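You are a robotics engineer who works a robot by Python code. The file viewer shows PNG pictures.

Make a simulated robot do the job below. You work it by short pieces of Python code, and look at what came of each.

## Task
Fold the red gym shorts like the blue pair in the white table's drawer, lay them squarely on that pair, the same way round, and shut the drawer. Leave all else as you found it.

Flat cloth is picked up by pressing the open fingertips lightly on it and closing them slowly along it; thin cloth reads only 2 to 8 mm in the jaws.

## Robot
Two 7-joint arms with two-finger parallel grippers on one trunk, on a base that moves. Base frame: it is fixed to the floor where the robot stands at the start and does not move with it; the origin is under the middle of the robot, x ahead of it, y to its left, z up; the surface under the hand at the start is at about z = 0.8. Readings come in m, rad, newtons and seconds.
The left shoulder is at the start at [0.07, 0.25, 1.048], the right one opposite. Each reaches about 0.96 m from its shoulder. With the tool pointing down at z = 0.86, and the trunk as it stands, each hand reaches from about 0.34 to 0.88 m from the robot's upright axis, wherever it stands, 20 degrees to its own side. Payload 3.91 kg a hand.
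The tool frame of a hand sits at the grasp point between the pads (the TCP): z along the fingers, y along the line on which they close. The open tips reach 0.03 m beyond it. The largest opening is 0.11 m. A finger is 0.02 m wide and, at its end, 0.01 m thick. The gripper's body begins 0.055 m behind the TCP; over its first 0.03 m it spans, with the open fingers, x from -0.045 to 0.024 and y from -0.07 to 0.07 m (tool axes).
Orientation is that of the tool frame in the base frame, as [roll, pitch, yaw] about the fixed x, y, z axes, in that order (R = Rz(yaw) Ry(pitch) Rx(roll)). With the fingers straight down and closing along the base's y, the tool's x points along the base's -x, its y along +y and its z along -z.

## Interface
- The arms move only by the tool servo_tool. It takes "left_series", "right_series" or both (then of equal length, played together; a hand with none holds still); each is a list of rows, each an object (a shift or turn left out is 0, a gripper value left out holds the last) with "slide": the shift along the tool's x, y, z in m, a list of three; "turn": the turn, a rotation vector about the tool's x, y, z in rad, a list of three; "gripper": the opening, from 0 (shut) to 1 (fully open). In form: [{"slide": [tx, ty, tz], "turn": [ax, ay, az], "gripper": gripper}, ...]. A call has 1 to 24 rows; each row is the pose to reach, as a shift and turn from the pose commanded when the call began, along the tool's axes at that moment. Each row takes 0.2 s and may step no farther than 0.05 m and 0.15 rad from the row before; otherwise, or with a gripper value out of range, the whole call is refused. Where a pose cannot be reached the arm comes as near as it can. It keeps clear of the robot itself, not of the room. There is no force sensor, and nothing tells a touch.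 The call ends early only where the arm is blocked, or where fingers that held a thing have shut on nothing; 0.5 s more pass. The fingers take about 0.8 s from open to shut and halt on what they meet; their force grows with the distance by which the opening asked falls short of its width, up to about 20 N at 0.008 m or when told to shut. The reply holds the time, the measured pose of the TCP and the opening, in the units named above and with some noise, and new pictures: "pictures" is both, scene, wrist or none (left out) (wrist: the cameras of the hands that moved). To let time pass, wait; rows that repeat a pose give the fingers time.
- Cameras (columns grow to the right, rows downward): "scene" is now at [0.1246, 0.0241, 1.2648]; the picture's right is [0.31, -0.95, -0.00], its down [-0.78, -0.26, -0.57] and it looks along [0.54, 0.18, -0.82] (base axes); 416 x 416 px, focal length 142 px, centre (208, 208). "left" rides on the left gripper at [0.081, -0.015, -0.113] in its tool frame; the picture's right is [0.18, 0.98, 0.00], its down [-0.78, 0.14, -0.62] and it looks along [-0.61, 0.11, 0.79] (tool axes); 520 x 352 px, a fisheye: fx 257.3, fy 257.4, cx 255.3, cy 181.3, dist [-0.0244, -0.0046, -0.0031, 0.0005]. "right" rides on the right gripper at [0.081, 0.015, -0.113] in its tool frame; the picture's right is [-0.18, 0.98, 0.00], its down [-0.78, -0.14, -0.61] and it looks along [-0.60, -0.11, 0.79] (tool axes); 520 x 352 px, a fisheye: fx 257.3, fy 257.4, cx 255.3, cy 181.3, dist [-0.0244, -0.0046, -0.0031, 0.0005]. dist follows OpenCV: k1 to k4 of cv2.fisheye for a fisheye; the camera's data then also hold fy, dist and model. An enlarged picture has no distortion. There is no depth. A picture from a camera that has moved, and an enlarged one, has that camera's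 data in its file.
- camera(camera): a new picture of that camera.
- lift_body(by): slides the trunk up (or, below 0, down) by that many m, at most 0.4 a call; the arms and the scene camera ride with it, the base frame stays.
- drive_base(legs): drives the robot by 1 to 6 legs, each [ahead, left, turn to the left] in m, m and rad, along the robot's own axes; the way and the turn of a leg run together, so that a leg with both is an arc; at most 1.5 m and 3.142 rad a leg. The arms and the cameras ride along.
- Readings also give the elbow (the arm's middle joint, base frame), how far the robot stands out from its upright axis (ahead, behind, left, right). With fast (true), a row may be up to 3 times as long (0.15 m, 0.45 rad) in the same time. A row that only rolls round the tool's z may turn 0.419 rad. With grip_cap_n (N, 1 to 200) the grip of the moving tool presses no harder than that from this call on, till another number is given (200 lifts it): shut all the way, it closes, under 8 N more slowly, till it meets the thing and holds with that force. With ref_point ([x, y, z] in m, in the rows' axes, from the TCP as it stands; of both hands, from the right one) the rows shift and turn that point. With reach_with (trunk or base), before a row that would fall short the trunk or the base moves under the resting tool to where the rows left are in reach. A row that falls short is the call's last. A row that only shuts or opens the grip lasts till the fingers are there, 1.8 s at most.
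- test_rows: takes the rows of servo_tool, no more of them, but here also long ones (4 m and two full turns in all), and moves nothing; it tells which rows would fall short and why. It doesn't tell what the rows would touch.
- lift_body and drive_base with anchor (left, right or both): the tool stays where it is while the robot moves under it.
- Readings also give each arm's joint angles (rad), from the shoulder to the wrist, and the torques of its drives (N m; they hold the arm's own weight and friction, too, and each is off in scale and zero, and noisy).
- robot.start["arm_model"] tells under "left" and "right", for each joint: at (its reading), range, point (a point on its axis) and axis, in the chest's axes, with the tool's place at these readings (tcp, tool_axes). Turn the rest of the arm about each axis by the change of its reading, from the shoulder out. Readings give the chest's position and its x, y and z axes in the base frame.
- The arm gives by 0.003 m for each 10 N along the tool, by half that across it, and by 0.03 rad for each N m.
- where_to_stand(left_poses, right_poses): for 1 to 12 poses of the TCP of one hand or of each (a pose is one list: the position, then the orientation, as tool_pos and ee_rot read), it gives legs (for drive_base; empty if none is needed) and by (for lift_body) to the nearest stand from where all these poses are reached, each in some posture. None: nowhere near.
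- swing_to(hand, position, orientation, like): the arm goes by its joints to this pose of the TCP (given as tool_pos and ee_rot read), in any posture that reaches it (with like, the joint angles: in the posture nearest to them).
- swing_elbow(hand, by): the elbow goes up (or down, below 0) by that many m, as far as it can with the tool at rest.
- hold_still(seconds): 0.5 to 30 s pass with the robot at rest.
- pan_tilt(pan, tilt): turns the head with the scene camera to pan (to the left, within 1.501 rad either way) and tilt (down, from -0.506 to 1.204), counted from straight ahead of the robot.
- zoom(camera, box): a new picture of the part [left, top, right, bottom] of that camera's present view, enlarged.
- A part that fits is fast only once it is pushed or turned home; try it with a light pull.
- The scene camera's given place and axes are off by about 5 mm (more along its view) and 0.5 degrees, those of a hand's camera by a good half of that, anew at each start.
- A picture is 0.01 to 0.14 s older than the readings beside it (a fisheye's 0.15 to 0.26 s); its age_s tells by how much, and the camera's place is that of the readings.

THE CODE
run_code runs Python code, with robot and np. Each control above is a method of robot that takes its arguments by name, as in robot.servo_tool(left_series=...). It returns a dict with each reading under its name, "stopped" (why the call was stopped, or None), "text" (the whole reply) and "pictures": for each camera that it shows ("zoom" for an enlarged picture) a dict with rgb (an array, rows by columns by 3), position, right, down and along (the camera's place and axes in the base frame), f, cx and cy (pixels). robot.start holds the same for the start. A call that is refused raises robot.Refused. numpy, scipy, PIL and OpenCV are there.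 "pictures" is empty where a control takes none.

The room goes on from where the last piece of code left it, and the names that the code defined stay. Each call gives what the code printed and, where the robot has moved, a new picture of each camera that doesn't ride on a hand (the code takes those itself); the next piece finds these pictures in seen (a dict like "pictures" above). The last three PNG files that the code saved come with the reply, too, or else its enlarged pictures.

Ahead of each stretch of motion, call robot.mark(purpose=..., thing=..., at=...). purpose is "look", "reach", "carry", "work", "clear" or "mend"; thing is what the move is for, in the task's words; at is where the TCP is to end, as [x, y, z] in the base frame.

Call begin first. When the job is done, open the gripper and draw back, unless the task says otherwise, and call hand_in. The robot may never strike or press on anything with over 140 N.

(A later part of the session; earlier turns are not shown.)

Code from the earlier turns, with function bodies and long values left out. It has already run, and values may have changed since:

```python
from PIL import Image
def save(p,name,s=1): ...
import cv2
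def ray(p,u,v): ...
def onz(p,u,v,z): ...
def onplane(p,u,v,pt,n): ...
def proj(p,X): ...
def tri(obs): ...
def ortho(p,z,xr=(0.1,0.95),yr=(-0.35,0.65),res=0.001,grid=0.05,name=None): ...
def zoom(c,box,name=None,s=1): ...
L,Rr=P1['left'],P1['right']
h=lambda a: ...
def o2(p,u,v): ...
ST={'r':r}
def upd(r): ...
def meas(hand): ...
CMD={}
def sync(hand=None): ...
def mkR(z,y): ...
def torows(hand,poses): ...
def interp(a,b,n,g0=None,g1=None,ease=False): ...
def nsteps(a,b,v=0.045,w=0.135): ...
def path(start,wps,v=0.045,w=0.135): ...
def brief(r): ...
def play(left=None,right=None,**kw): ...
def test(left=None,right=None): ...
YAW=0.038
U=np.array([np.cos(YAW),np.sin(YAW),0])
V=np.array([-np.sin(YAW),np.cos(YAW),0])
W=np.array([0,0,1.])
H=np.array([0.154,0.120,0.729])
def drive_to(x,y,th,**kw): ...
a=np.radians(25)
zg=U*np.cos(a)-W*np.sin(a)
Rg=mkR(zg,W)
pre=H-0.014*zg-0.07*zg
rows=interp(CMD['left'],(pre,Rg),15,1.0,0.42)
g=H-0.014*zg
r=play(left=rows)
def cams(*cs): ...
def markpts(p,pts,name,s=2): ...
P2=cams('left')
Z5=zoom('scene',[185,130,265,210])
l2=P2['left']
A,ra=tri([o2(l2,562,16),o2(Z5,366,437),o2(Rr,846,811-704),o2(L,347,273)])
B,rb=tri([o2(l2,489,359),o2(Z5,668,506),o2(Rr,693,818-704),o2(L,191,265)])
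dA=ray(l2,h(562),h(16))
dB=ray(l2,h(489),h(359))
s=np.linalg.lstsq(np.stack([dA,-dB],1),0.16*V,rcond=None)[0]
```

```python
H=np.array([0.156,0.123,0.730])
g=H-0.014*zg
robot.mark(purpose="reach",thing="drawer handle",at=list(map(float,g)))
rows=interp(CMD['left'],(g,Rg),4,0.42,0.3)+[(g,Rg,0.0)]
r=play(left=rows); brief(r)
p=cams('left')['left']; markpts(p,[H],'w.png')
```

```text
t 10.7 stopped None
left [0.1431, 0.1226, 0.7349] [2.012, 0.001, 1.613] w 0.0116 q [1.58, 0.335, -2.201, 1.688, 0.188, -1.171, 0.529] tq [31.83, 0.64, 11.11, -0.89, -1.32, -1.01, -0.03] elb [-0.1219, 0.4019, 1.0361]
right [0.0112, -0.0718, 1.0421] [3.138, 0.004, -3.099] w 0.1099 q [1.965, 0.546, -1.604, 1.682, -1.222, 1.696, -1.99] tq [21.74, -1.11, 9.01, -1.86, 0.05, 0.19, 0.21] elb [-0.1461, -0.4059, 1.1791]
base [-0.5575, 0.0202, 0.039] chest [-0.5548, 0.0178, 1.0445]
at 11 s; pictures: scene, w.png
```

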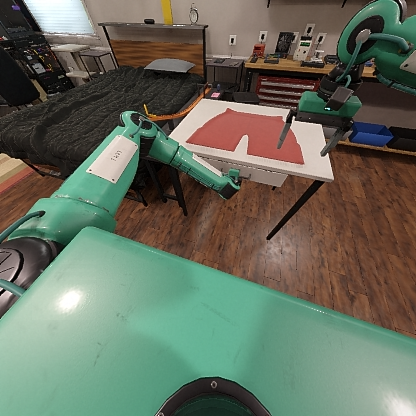

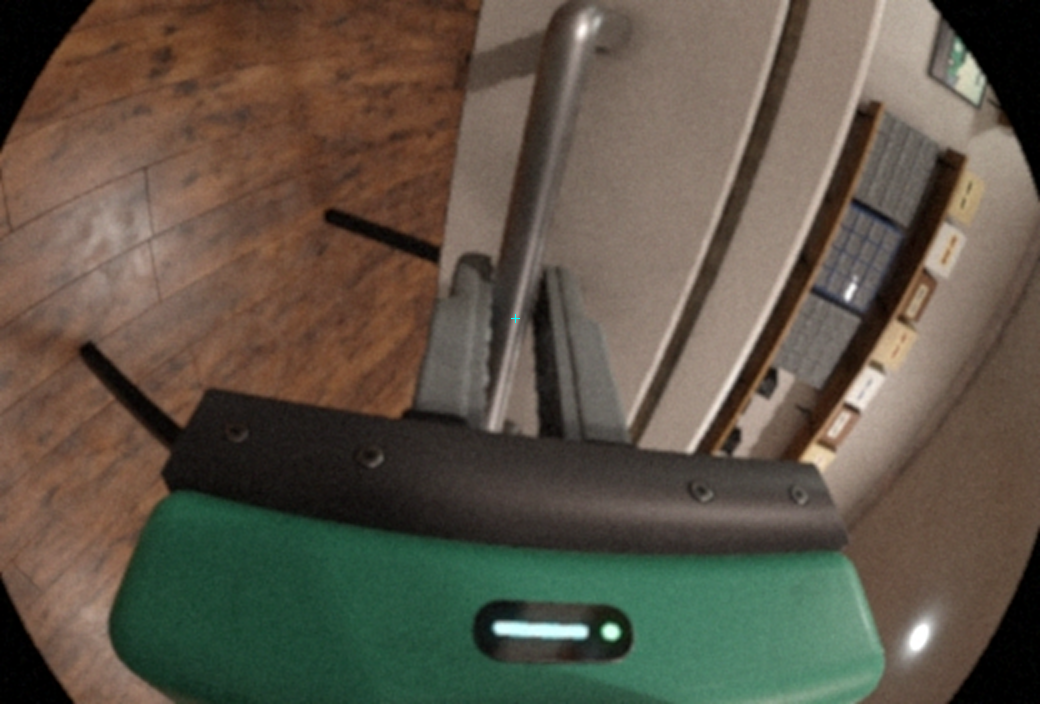

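```python
e=g-0.26*U
robot.mark(purpose="work",thing="drawer",at=list(map(float,e)))
rows=interp(CMD['left'],(e,Rg),14,ease=True)
r=play(left=rows); brief(r)
Z6=zoom('scene',[165,125,295,255],'z.png',2)
p=cams('left')['left']; save(p,'w.png',2)
```

```text
t 13.9 stopped None
left [-0.1117, 0.1114, 0.7349] [2.009, 0.002, 1.613] w 0.0119 q [1.391, 0.34, -2.232, 2.292, 0.0, -1.869, 0.621] tq [21.58, 0.26, 7.13, 7.69, -0.82, -2.26, 0.03] elb [-0.1311, 0.4042, 0.9689]
right [0.0117, -0.0721, 1.042] [3.138, 0.004, -3.099] w 0.1099 q [1.96, 0.548, -1.606, 1.688, -1.225, 1.691, -1.986] tq [21.05, -2.65, 8.39, -2.41, 0.04, -0.04, 0.1] elb [-0.1459, -0.407, 1.182]
base [-0.5574, 0.0202, 0.039] chest [-0.5541, 0.0174, 1.0488]
at 14 s; pictures: scene, z.png, w.png
```

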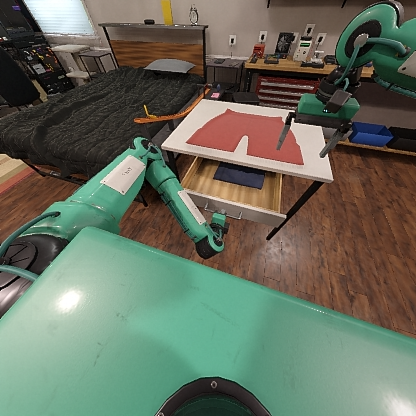

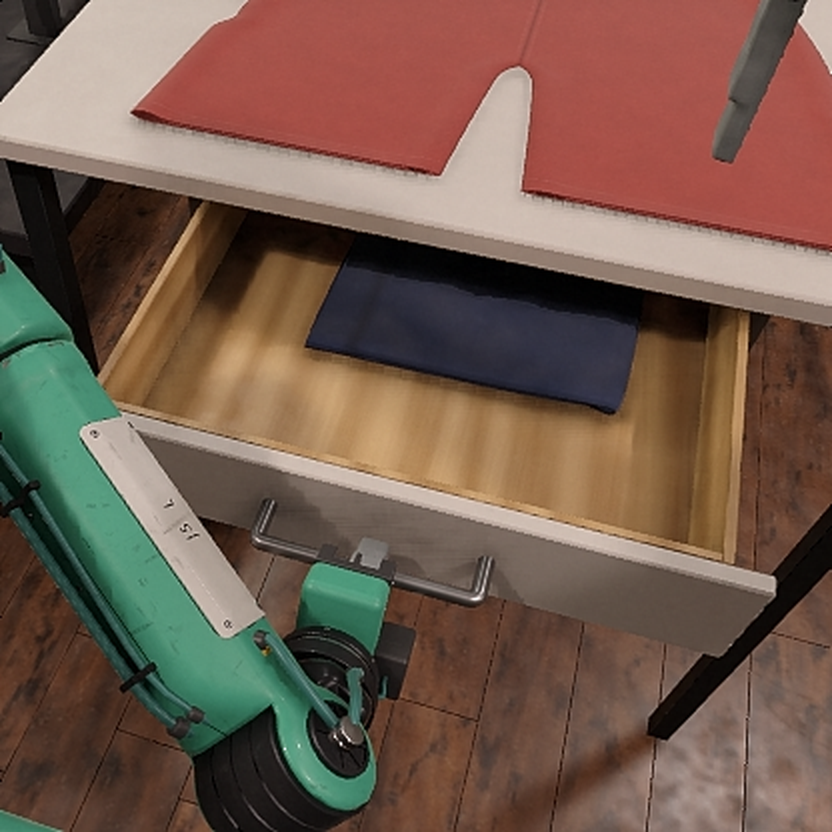

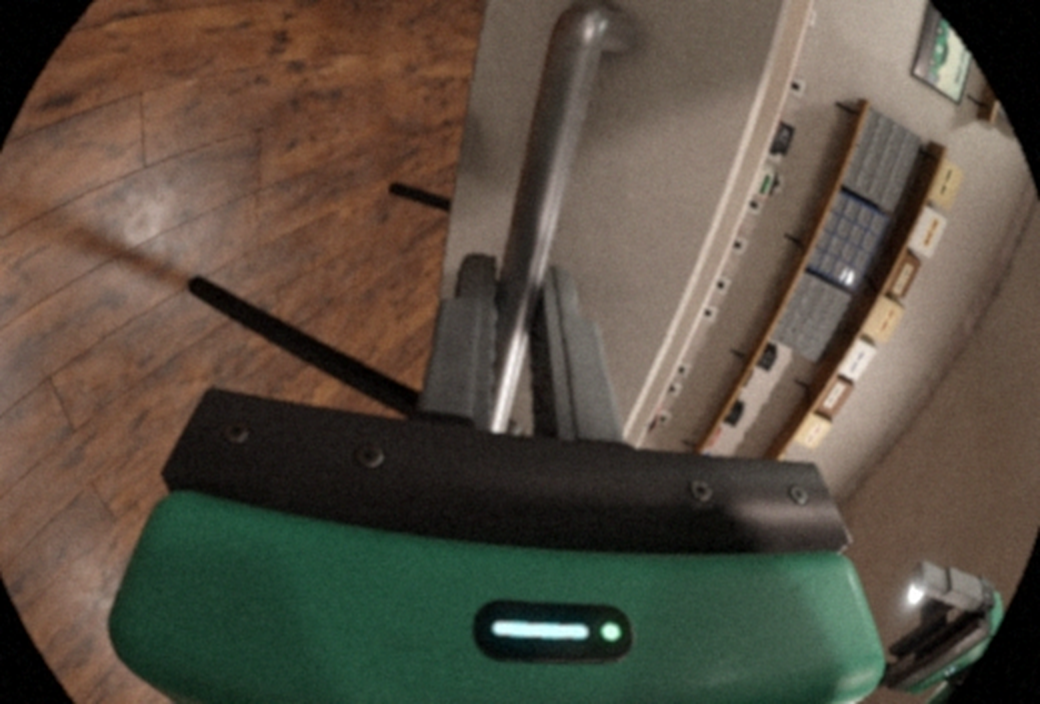

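```python
e=g-0.35*U
rows=interp(CMD['left'],(e,Rg),6,ease=True)
print(test(left=rows))
robot.mark(purpose="work",thing="drawer",at=list(map(float,e)))
r=play(left=rows); brief(r)
Z6=zoom('scene',[195,150,285,240],'z.png',2)
P3=cams('left','right'); 
Image.fromarray(np.vstack([P3['left']['rgb'],P3['right']['rgb']])).resize((1040,1408),Image.LANCZOS).save('w.png')
```

```text
every row is in reach
t 15.7 stopped None
left [-0.2025, 0.1078, 0.7343] [2.012, -0.002, 1.607] w 0.0119 q [0.806, 0.476, -1.888, 2.417, -0.51, -2.005, 0.08] tq [14.32, 2.05, 5.63, 10.03, -1.4, -1.23, -0.03] elb [-0.249, 0.4481, 0.791]
right [0.0113, -0.0722, 1.042] [3.138, 0.004, -3.099] w 0.1099 q [1.96, 0.546, -1.606, 1.686, -1.225, 1.691, -1.988] tq [21.06, -3.15, 8.71, -2.19, 0.03, 0.17, 0.07] elb [-0.146, -0.407, 1.181]
base [-0.5574, 0.0201, 0.039] chest [-0.555, 0.0176, 1.0477]
at 16 s; pictures: scene, z.png, w.png
```

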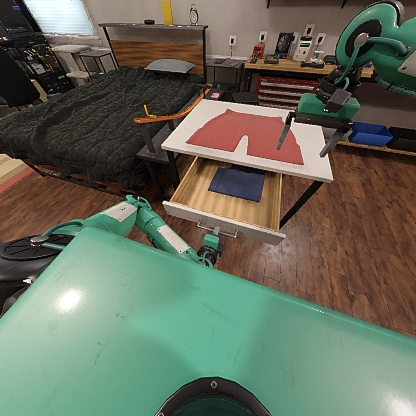

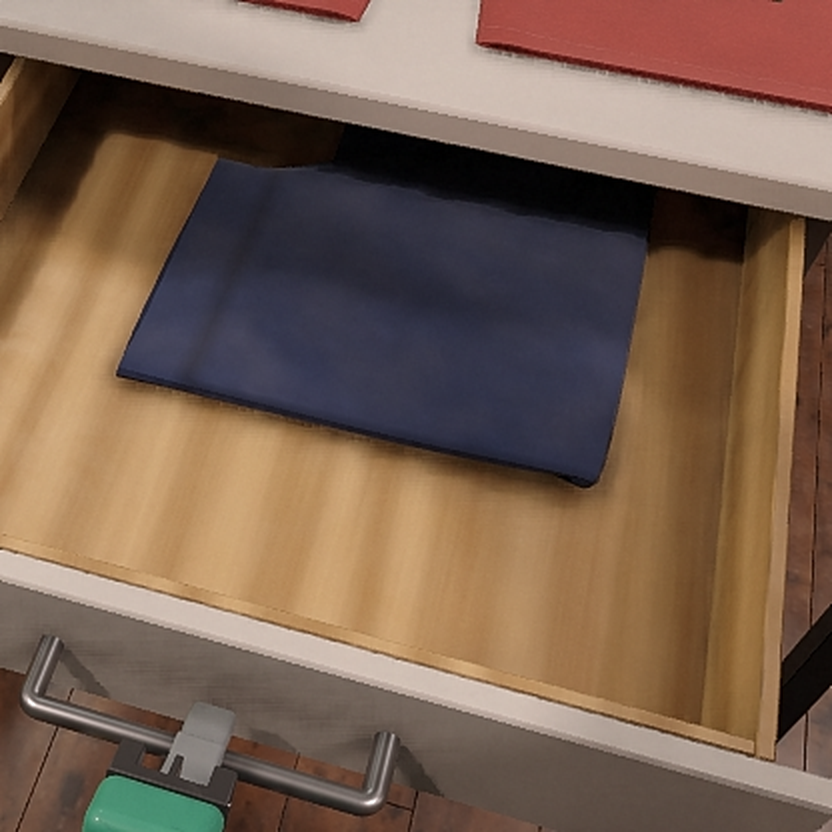

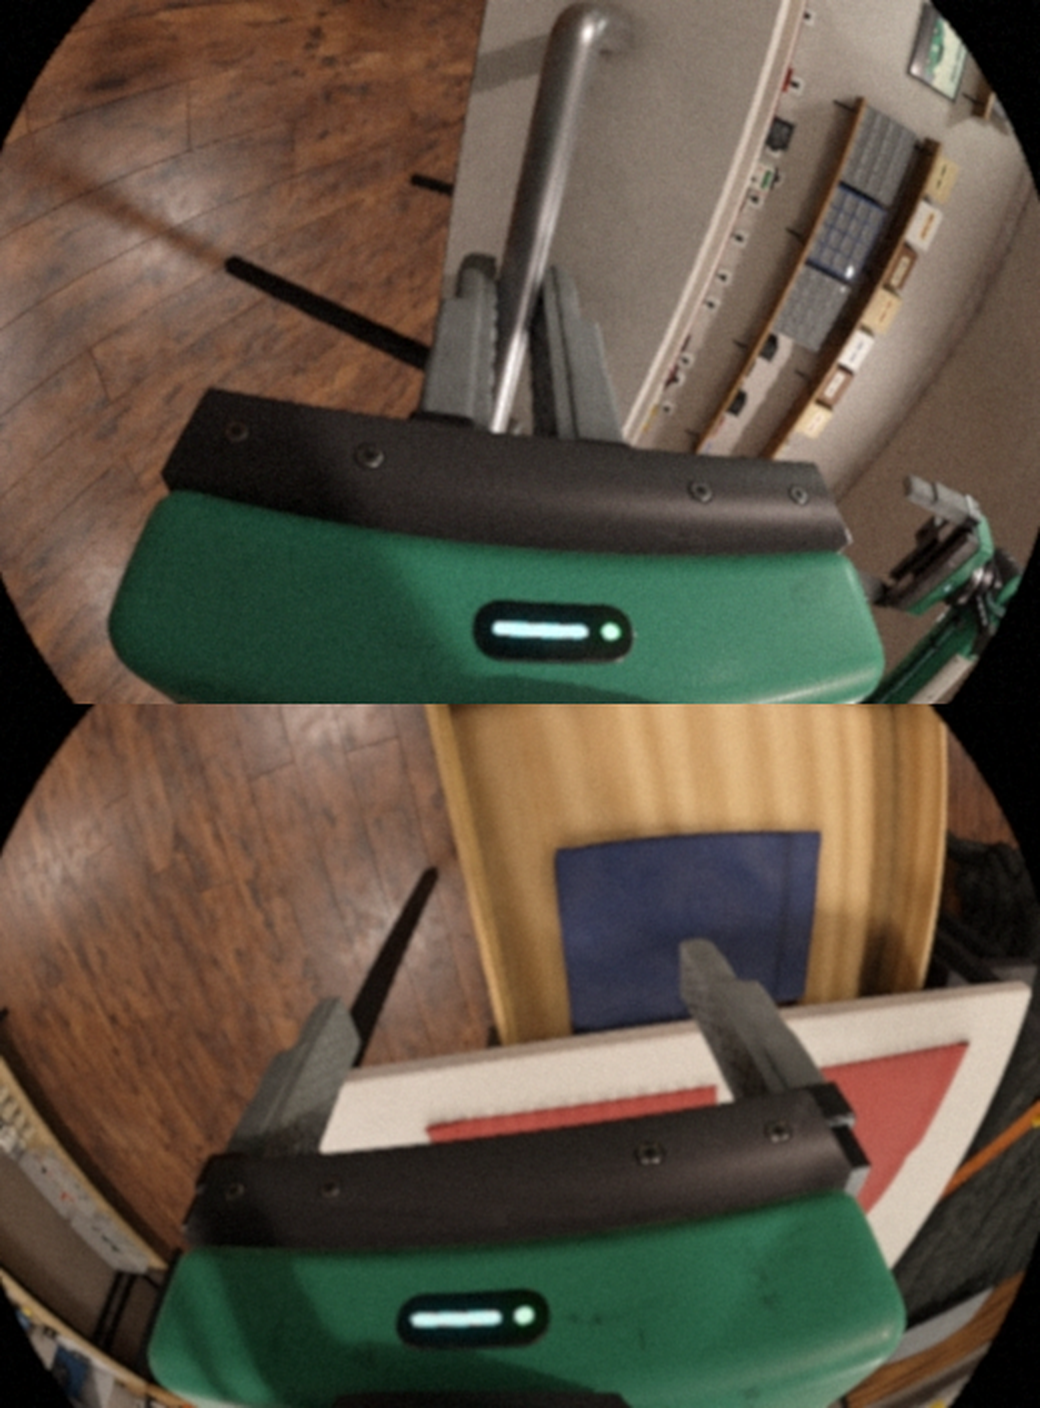

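```python
def gam(p,g=0.5):
    q=dict(p); q['rgb']=(255*(p['rgb']/255.)**g).astype(np.uint8); return q
Z7=zoom('scene',[203,150,273,220]); save(gam(Z7),'a.png',2.5)
Z8=zoom('right',[262,42,422,182]); save(gam(Z8),'b.png',2)
ortho(gam(Z7),0.705,xr=(-0.05,0.45),yr=(-0.2,0.35),res=0.0006,name='c.png')
print(Z8['rgb'].shape)
```

```text
(520, 520, 3)
at 16 s; pictures: a.png, b.png, c.png
```

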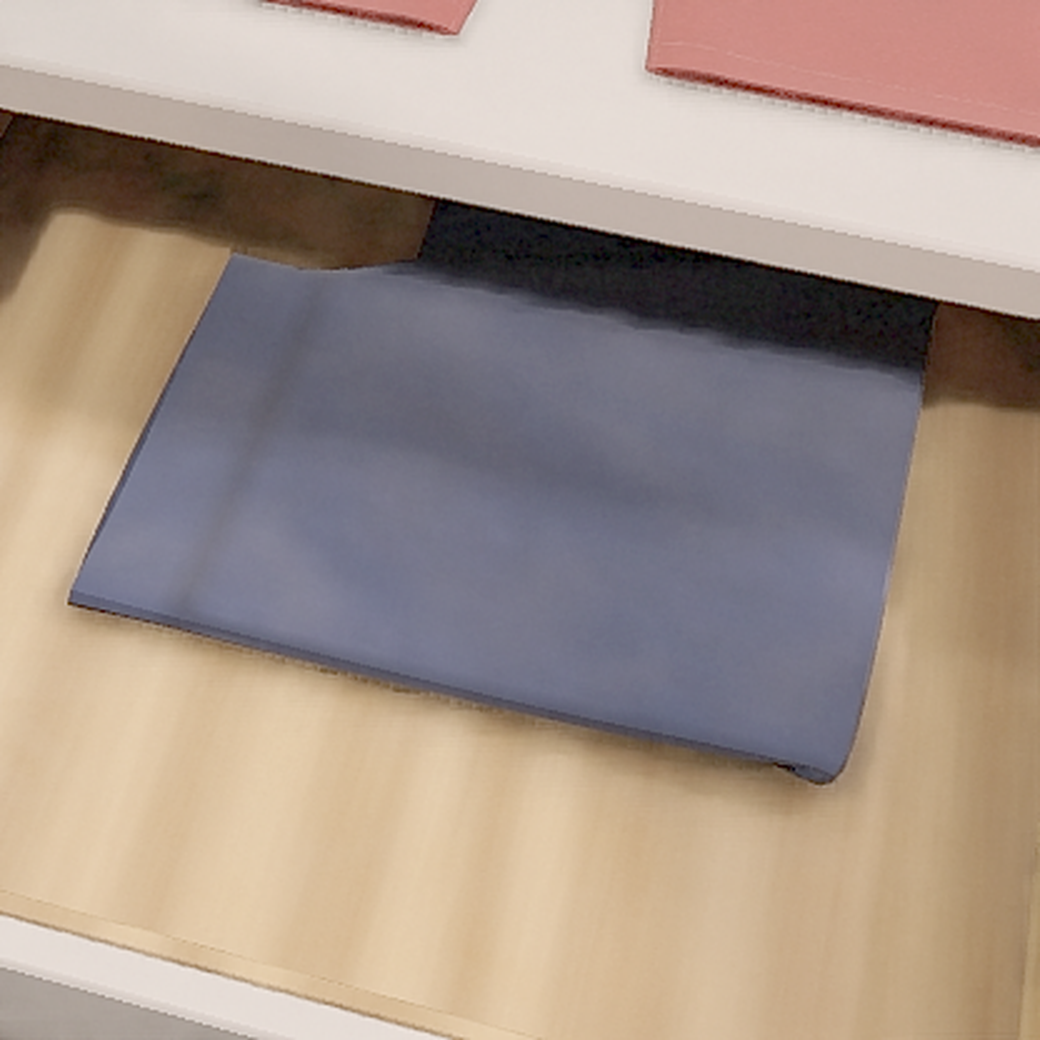

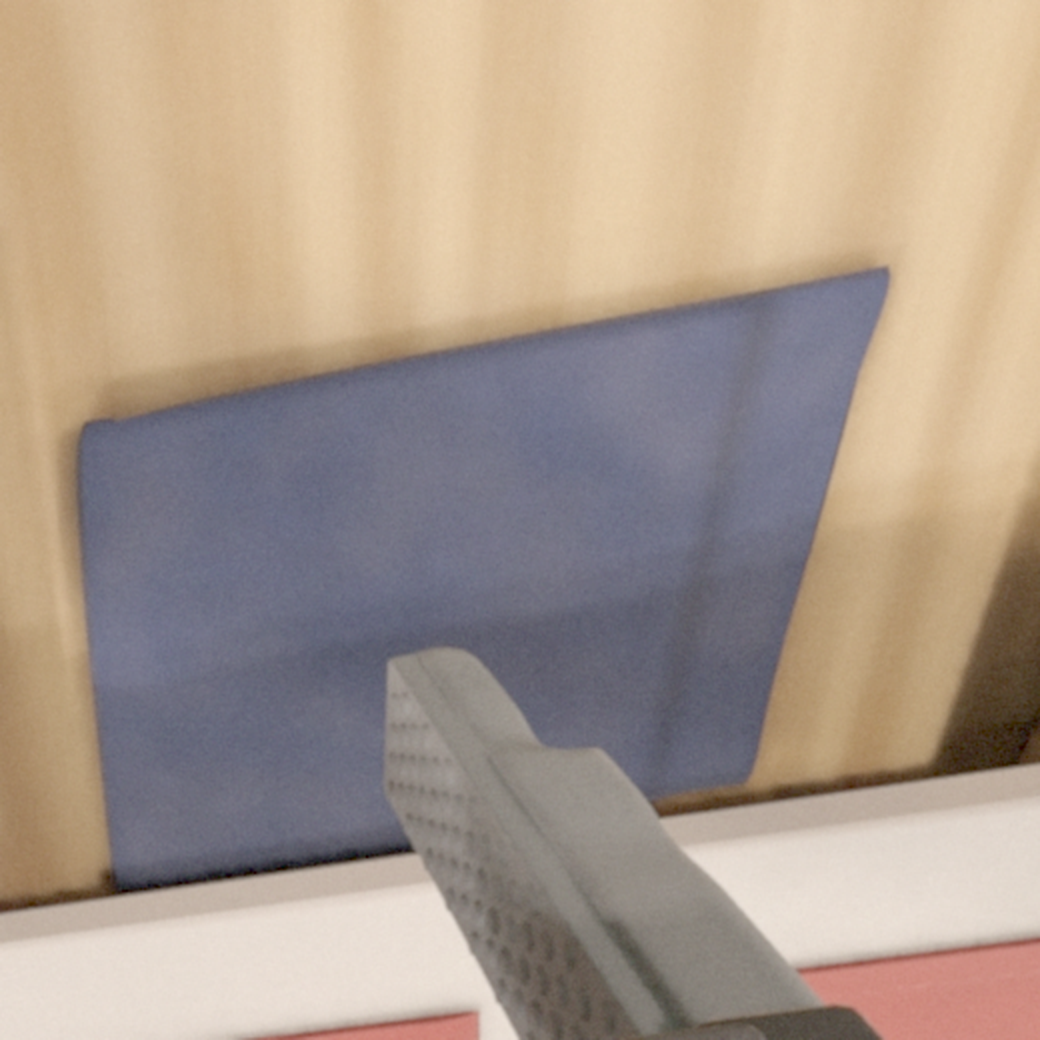

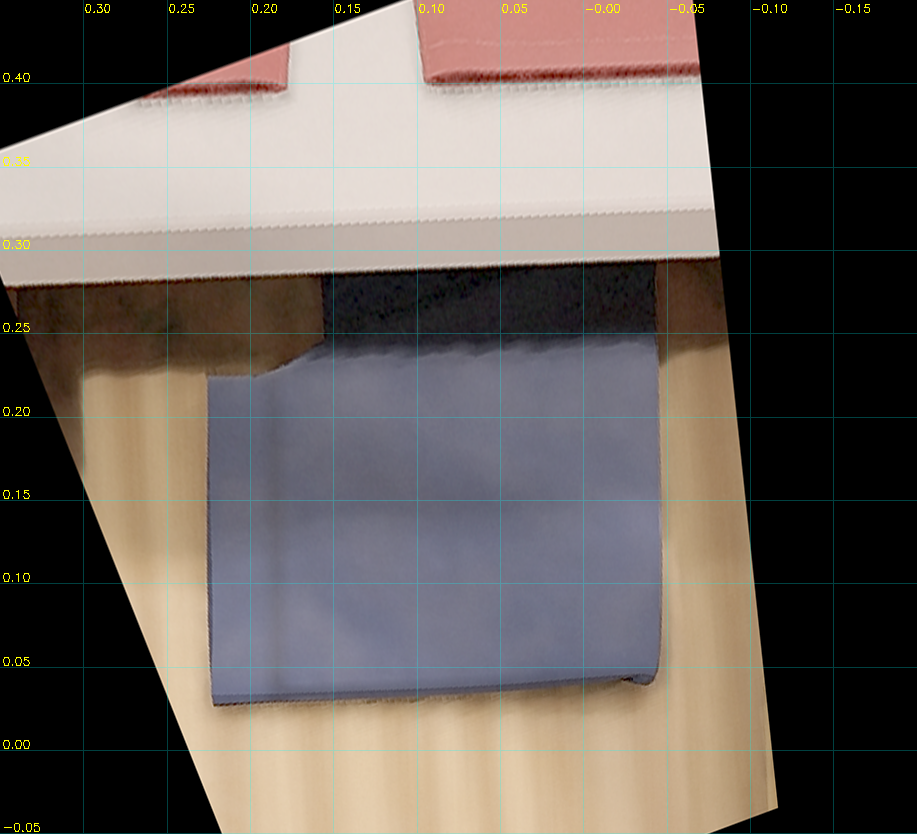

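```python
S3=seen['scene']
print('blue near-left at pull .255',onz(S3,165+306/832*130-0.5,125+346/832*130-0.5,0.705),'now',onz(Z6,h(118),h(375),0.705))
f=lambda a,s:(a-(s-1)/2)/s
print('near-left',tri([(Z7,f(70,2.5),f(597,2.5)),o2(Z8,888,268)]))
print('near-right',tri([(Z7,f(845,2.5),f(765,2.5)),o2(Z8,82,428)]))
print('waist far',tri([(Z7,f(231,2.5),f(253,2.5)),o2(Z8,749,781)]))
robot.mark(purpose="work",thing="drawer",at=list(map(float,g-0.5*U)))
r=drive_to(-0.76,0.012,YAW,anchor='left'); brief(r)
CMD['left']=(g-0.35*U,Rg) if np.linalg.norm(CMD['left'][0]-(g-0.35*U))<0 else CMD['left']
p=cams('left')['left']; save(p,'w.png',1.5)
```

```text
blue near-left at pull .255 [0.11901709 0.22799067 0.705     ] now [0.02750602 0.22103452 0.705     ]
near-left (array([0.03032035, 0.22431657, 0.70811447]), array([0.0035, 0.0035]))
near-right (array([ 0.04166628, -0.04020509,  0.71660894]), array([0.0031, 0.0031]))
waist far (array([0.21884772, 0.22644624, 0.7127883 ]), array([0.0035, 0.0035]))
t 20.2 stopped None
left [-0.2042, 0.1089, 0.7351] [2.011, 0.002, 1.607] w 0.0119 q [1.005, 0.559, -1.641, 2.07, -0.168, -1.515, 0.066] tq [21.04, 4.56, 8.94, 6.38, -0.94, -1.46, 0.03] elb [-0.418, 0.4691, 0.8601]
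right [-0.1919, -0.0796, 1.0421] [3.138, 0.003, -3.096] w 0.1099 q [1.96, 0.546, -1.606, 1.688, -1.225, 1.691, -1.988] tq [22.81, -1.68, 9.23, -2.25, 0.01, -0.01, 0.14] elb [-0.3491, -0.4141, 1.181]
base [-0.7628, 0.0114, 0.043] chest [-0.758, 0.0089, 1.048]
at 20 s; pictures: scene, w.png
```

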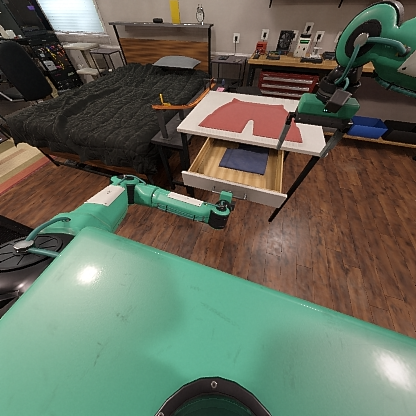

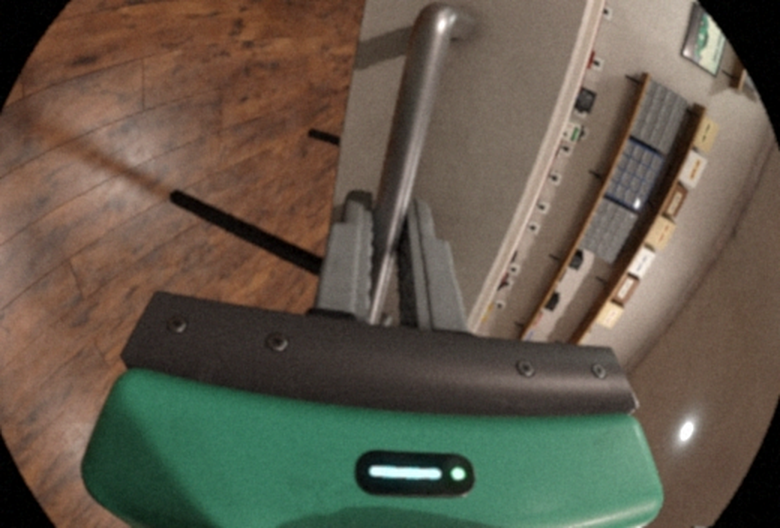

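```python
p0=CMD['left'][0].copy()
for k in range(1,5):
    e=p0-0.045*k*U
    r=play(left=interp(CMD['left'],(e,Rg),3))
    m=meas('left')[0]; lag=(m-e)@U
    print(k,'out',round((g-m)@U,4),'lag',round(lag,4),r['left_width'],r['left_joint torques'])
    if lag>0.0075 or r['stopped'] or r['left_width']<0.009: break
Z6=zoom('scene',[205,125,295,215],'z.png',2)
p=cams('left')['left']; save(p,'w.png',1.5)
```

```text
1 out 0.3896 lag 0.0032 0.0119 [17.71, 3.37, 7.29, 7.57, -0.55, -0.98, -0.02]
2 out 0.4283 lag 0.0095 0.0119 [9.72, 0.7, -0.18, 9.76, 1.78, -0.56, 0.05]
at 22 s; pictures: scene, z.png, w.png
```

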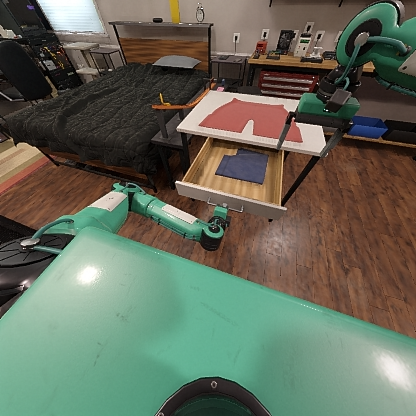

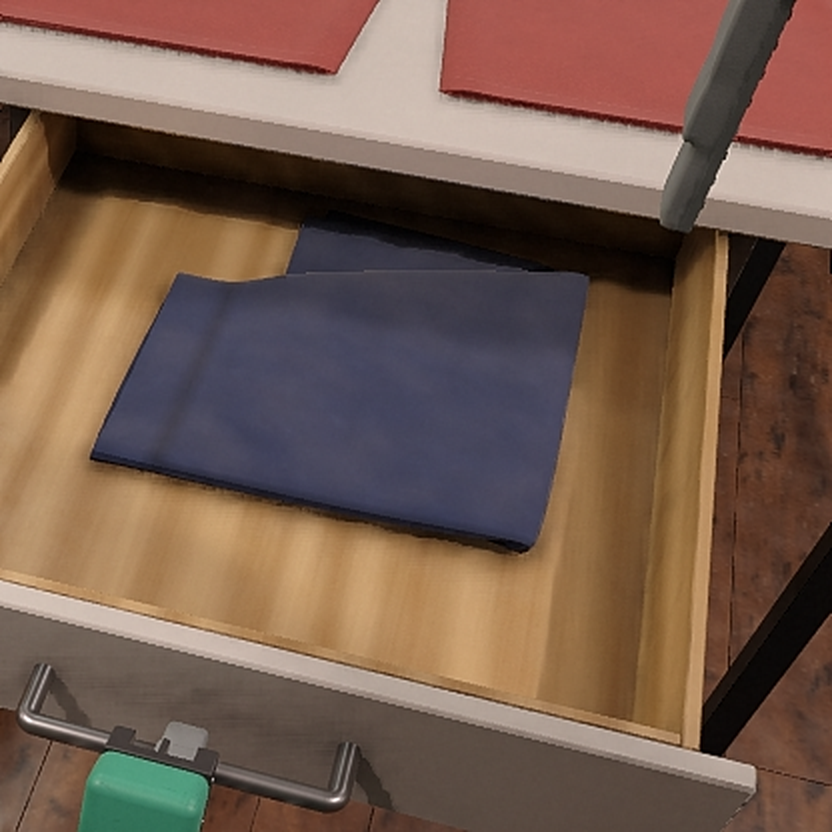

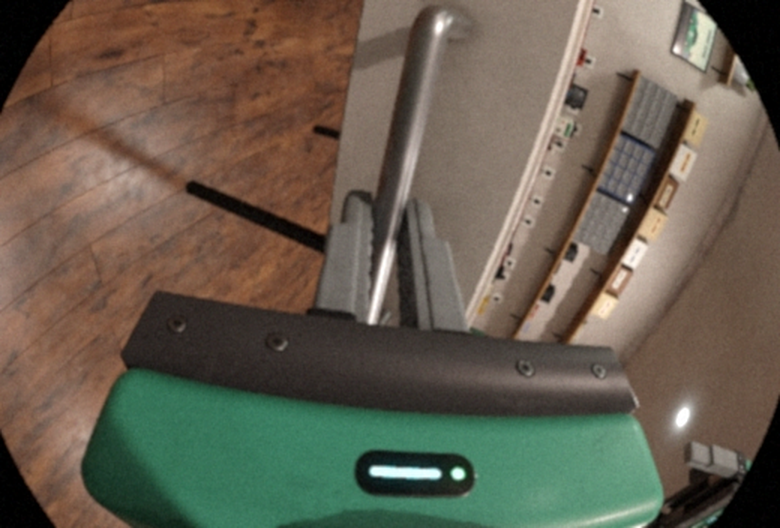

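```python
m=meas('left')[0]
e0=CMD['left'][0]+0.010*U
back=e0-0.06*zg
robot.mark(purpose="clear",thing="drawer handle",at=list(map(float,back)))
r=play(left=[(e0,Rg,None),(e0,Rg,0.3)]+interp((e0,Rg),(back,Rg),3,0.3,0.45)); brief(r)
B1=zoom('scene',[210,132,280,202]); save(gam(B1,0.6),'a.png',2.5)
ortho(gam(B1,0.6),0.71,xr=(-0.12,0.38),yr=(-0.2,0.35),res=0.0006,name='c.png')
P4=cams('right'); save(P4['right'],'w.png',2)
```

```text
t 24.6 stopped None
left [-0.3389, 0.1036, 0.76] [2.011, -0.002, 1.611] w 0.0499 q [0.895, 0.529, -1.733, 2.377, -0.333, -1.869, 0.044] tq [16.78, 0.8, 7.28, 6.52, -0.76, -0.14, -0.03] elb [-0.4371, 0.4591, 0.8239]
right [-0.1921, -0.079, 1.0424] [3.138, 0.003, -3.096] w 0.1099 q [1.958, 0.546, -1.607, 1.684, -1.227, 1.691, -1.99] tq [22.67, -1.93, 9.07, -2.03, -0.03, -0.01, 0.03] elb [-0.3478, -0.4141, 1.181]
base [-0.7626, 0.0114, 0.043] chest [-0.7591, 0.0094, 1.0485]
at 25 s; pictures: scene, a.png, c.png, w.png
```

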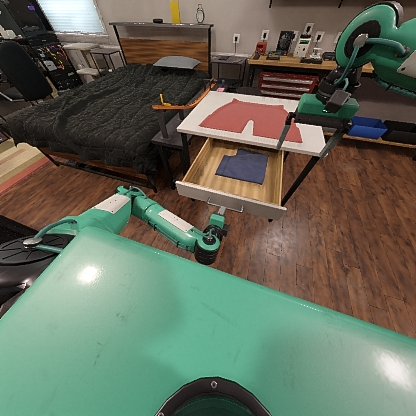

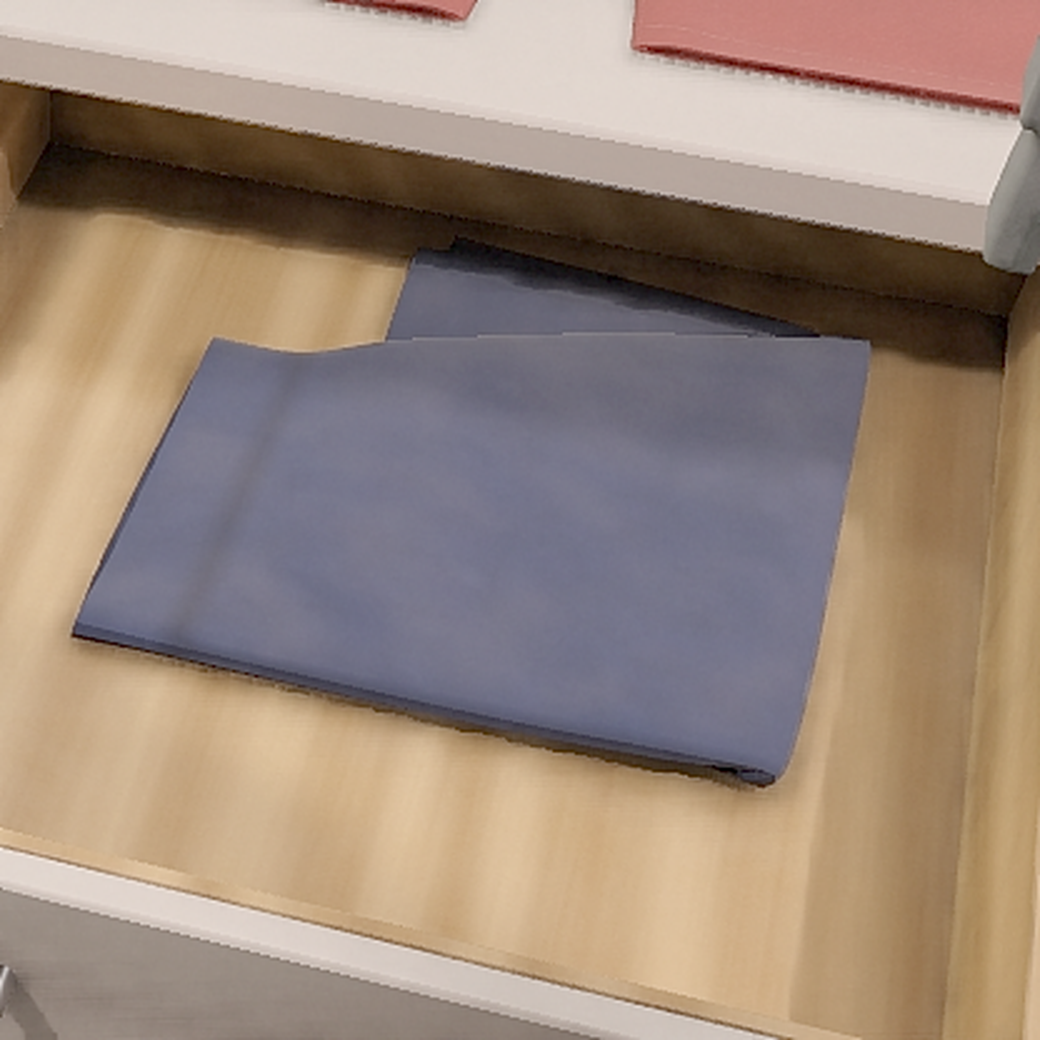

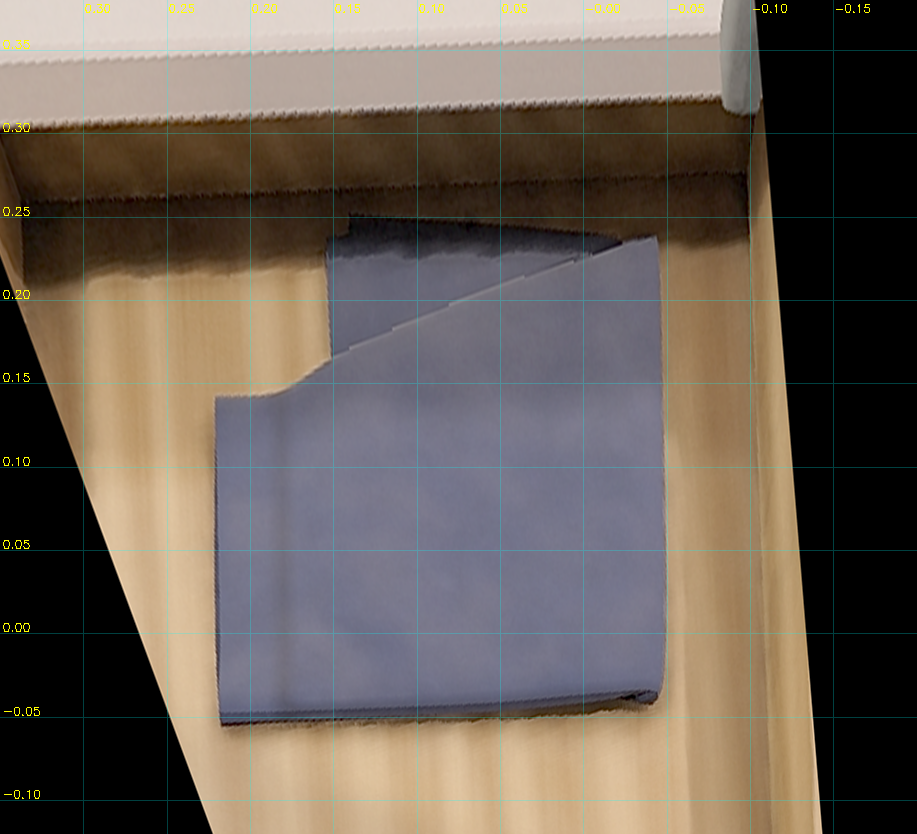

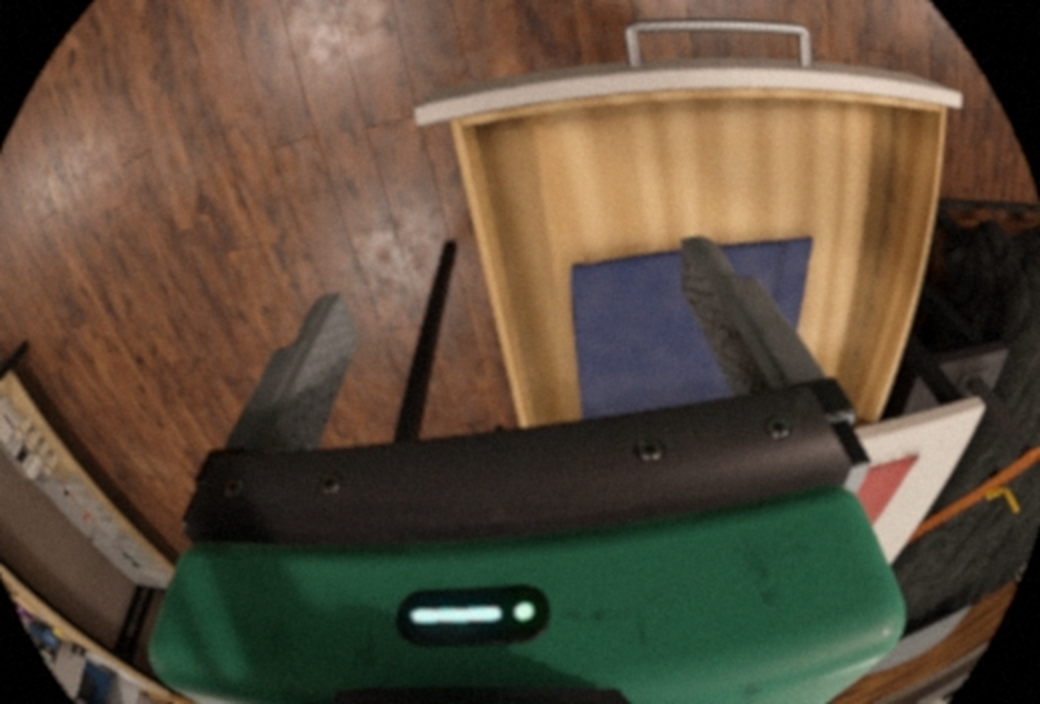

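```python
robot.mark(purpose="look",thing="way round the table",at=list(map(float,meas('left')[0])))
r=upd(robot.pan_tilt(pan=-0.55,tilt=0.75))
S5=r['pictures']['scene']; save(S5,'a.png',2.2)
ortho(S5,0.0,xr=(-1.0,2.2),yr=(-2.4,0.8),res=0.0036,grid=0.25,name='c.png');
```

```text
at 26 s; pictures: scene, a.png, c.png
```

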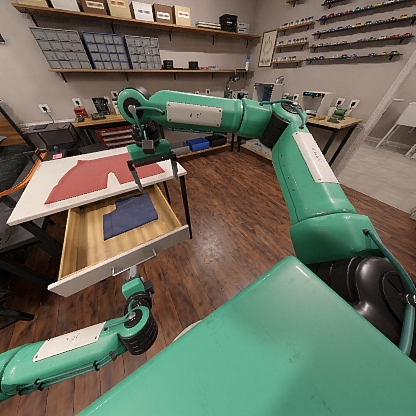

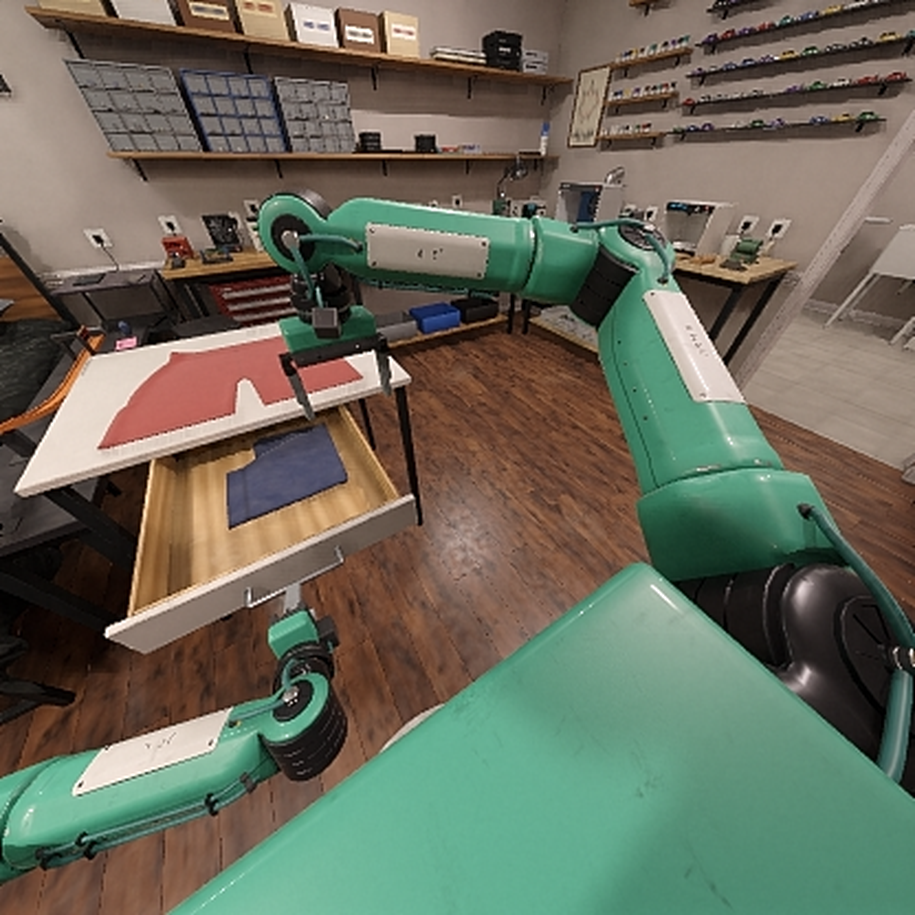

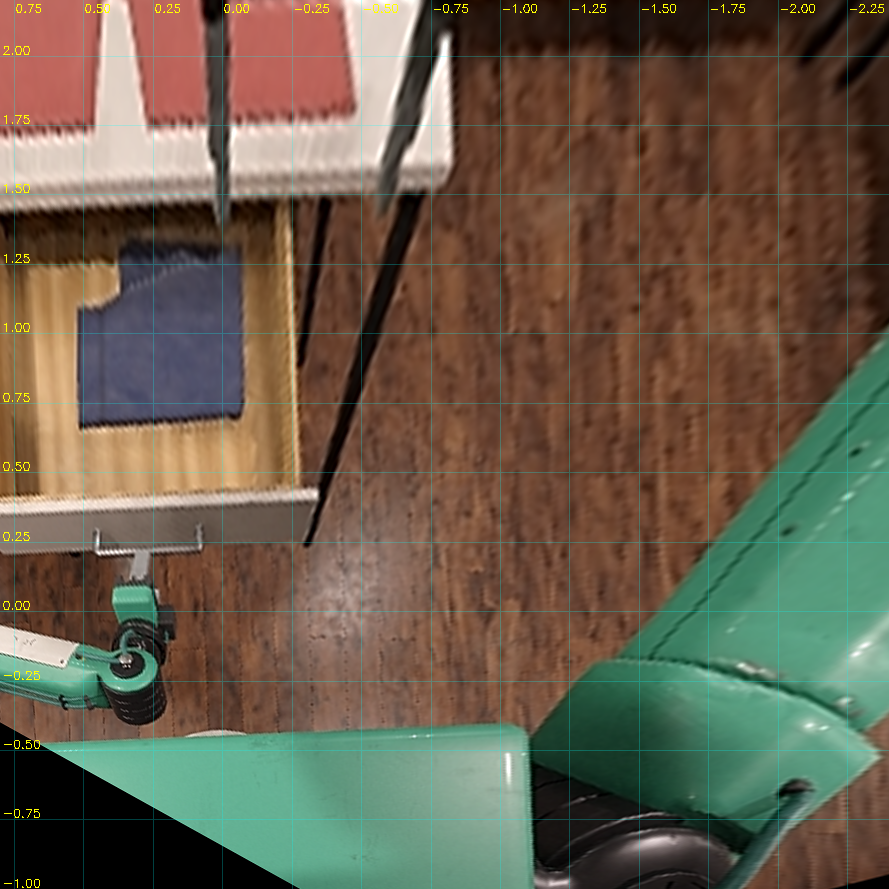

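```python
def base():
    x,y,t=ST['r']['robot x, y, heading']
    return np.array([x,y,0.]),np.array([np.cos(t),np.sin(t),0]),np.array([-np.sin(t),np.cos(t),0])
def pinchR(d,tilt,sg=1,side=0.0):
    # d: horizontal closing direction; tilt>0: fingers point toward +d ; y_tool = sg*d ; side>0: fingers lean toward (W x d)
    d=np.array(d,float); d/=np.linalg.norm(d); a=np.radians(tilt); s=np.radians(side)
    z=(-W*np.cos(a)+d*np.sin(a))*np.cos(s)+np.cross(W,d)*np.sin(s)
    y=d*np.cos(a)+W*np.sin(a)
    return mkR(z,sg*y)
b,fw,lf=base()
RL=pinchR(fw,10); print(RL.as_matrix().round(2))
pl=b+0.54*fw+0.21*lf+0.97*W; pr=b+0.62*fw-0.22*lf+0.97*W
rl=interp(CMD['left'],(pl,RL),13,0.45,0.5); rr=interp(CMD['right'],(pr,RL),13,1.0,0.5)
print(test(left=rl,right=rr))
robot.mark(purpose="reach",thing="red gym shorts",at=[0.29,-0.19,0.83])
r=play(left=rl,right=rr); brief(r)
```

```text
[[-0.04  0.98  0.17]
 [ 1.    0.04  0.01]
 [ 0.    0.17 -0.98]]
every row is in reach
t 29.7 stopped None
left [-0.2332, 0.2443, 0.97] [2.971, 0.003, 1.611] w 0.0528 q [1.548, 0.833, -1.23, 2.009, 1.532, -1.798, -0.424] tq [22.45, 0.14, 10.07, 0.53, -0.08, -0.02, -0.04] elb [-0.433, 0.5569, 1.0479]
right [-0.1347, -0.1812, 0.9706] [2.972, 0.002, 1.613] w 0.0551 q [1.958, 0.752, -1.805, 1.747, -1.433, 1.461, -0.6] tq [21.37, -3.49, 9.1, -2.23, -0.04, -0.03, 0.08] elb [-0.387, -0.484, 1.1599]
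base [-0.7627, 0.0114, 0.043] chest [-0.7587, 0.0096, 1.048]
at 30 s; pictures: scene
```

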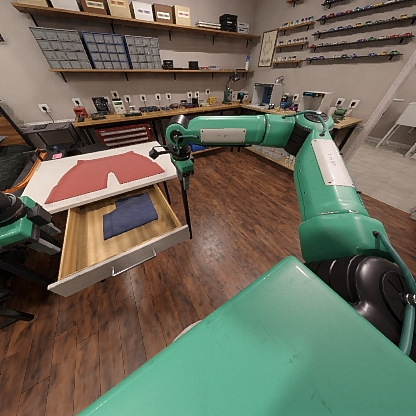

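```python
def legs_through(wps):
    x0,y0,t0=ST['r']['robot x, y, heading']; legs=[]
    for x,y,th in wps:
        d=np.array([x-x0,y-y0]); dt=th-t0; tm=t0+dt/2
        k=1 if abs(dt)<1e-6 else (dt/2)/np.sin(dt/2)
        legs.append([float(k*(d[0]*np.cos(tm)+d[1]*np.sin(tm))),float(k*(-d[0]*np.sin(tm)+d[1]*np.cos(tm))),float(dt)])
        x0,y0,t0=x,y,th
    return legs
lg=legs_through([(-0.35,-0.62,0.75),(0.53,-0.75,np.pi/2+YAW)]); print(lg)
robot.mark(purpose="reach",thing="red gym shorts",at=[0.30,-0.22,0.97])
r=upd(robot.drive_base(legs=lg)); print(r['stopped'])
r=upd(robot.pan_tilt(pan=0.0,tilt=0.75)); sync(); brief(r)
S6=r['pictures']['scene']
Z9=zoom('scene',[118,110,298,290],'a.png',2.2)
ortho(Z9,0.805,name='c.png')
P5=cams('left','right'); 
Image.fromarray(np.vstack([P5['left']['rgb'],P5['right']['rgb']])).resize((1040,1408),Image.LANCZOS).save('w.png')
```

```text
[[0.13973233316952954, -0.75747413330113, 0.707], [0.22230329295641454, -0.890147522021628, 0.8587963267948966]]
None
t 39.9 stopped None
left [0.2918, -0.2042, 0.9699] [2.971, 0.003, -3.091] w 0.0528 q [1.548, 0.833, -1.23, 2.007, 1.531, -1.798, -0.424] tq [22.96, 0.47, 9.92, 0.32, -0.07, -0.02, 0.04] elb [-0.0189, -0.4072, 1.0481]
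right [0.7159, -0.1015, 0.9709] [2.972, 0.002, -3.089] w 0.0551 q [1.96, 0.752, -1.805, 1.747, -1.433, 1.461, -0.6] tq [21.39, -4.68, 9.01, -1.81, -0.13, -0.1, 0.06] elb [1.0222, -0.3499, 1.1601]
base [0.5316, -0.7307, 1.623] chest [0.532, -0.7271, 1.048]
at 40 s; pictures: scene, a.png, c.png, w.png
```

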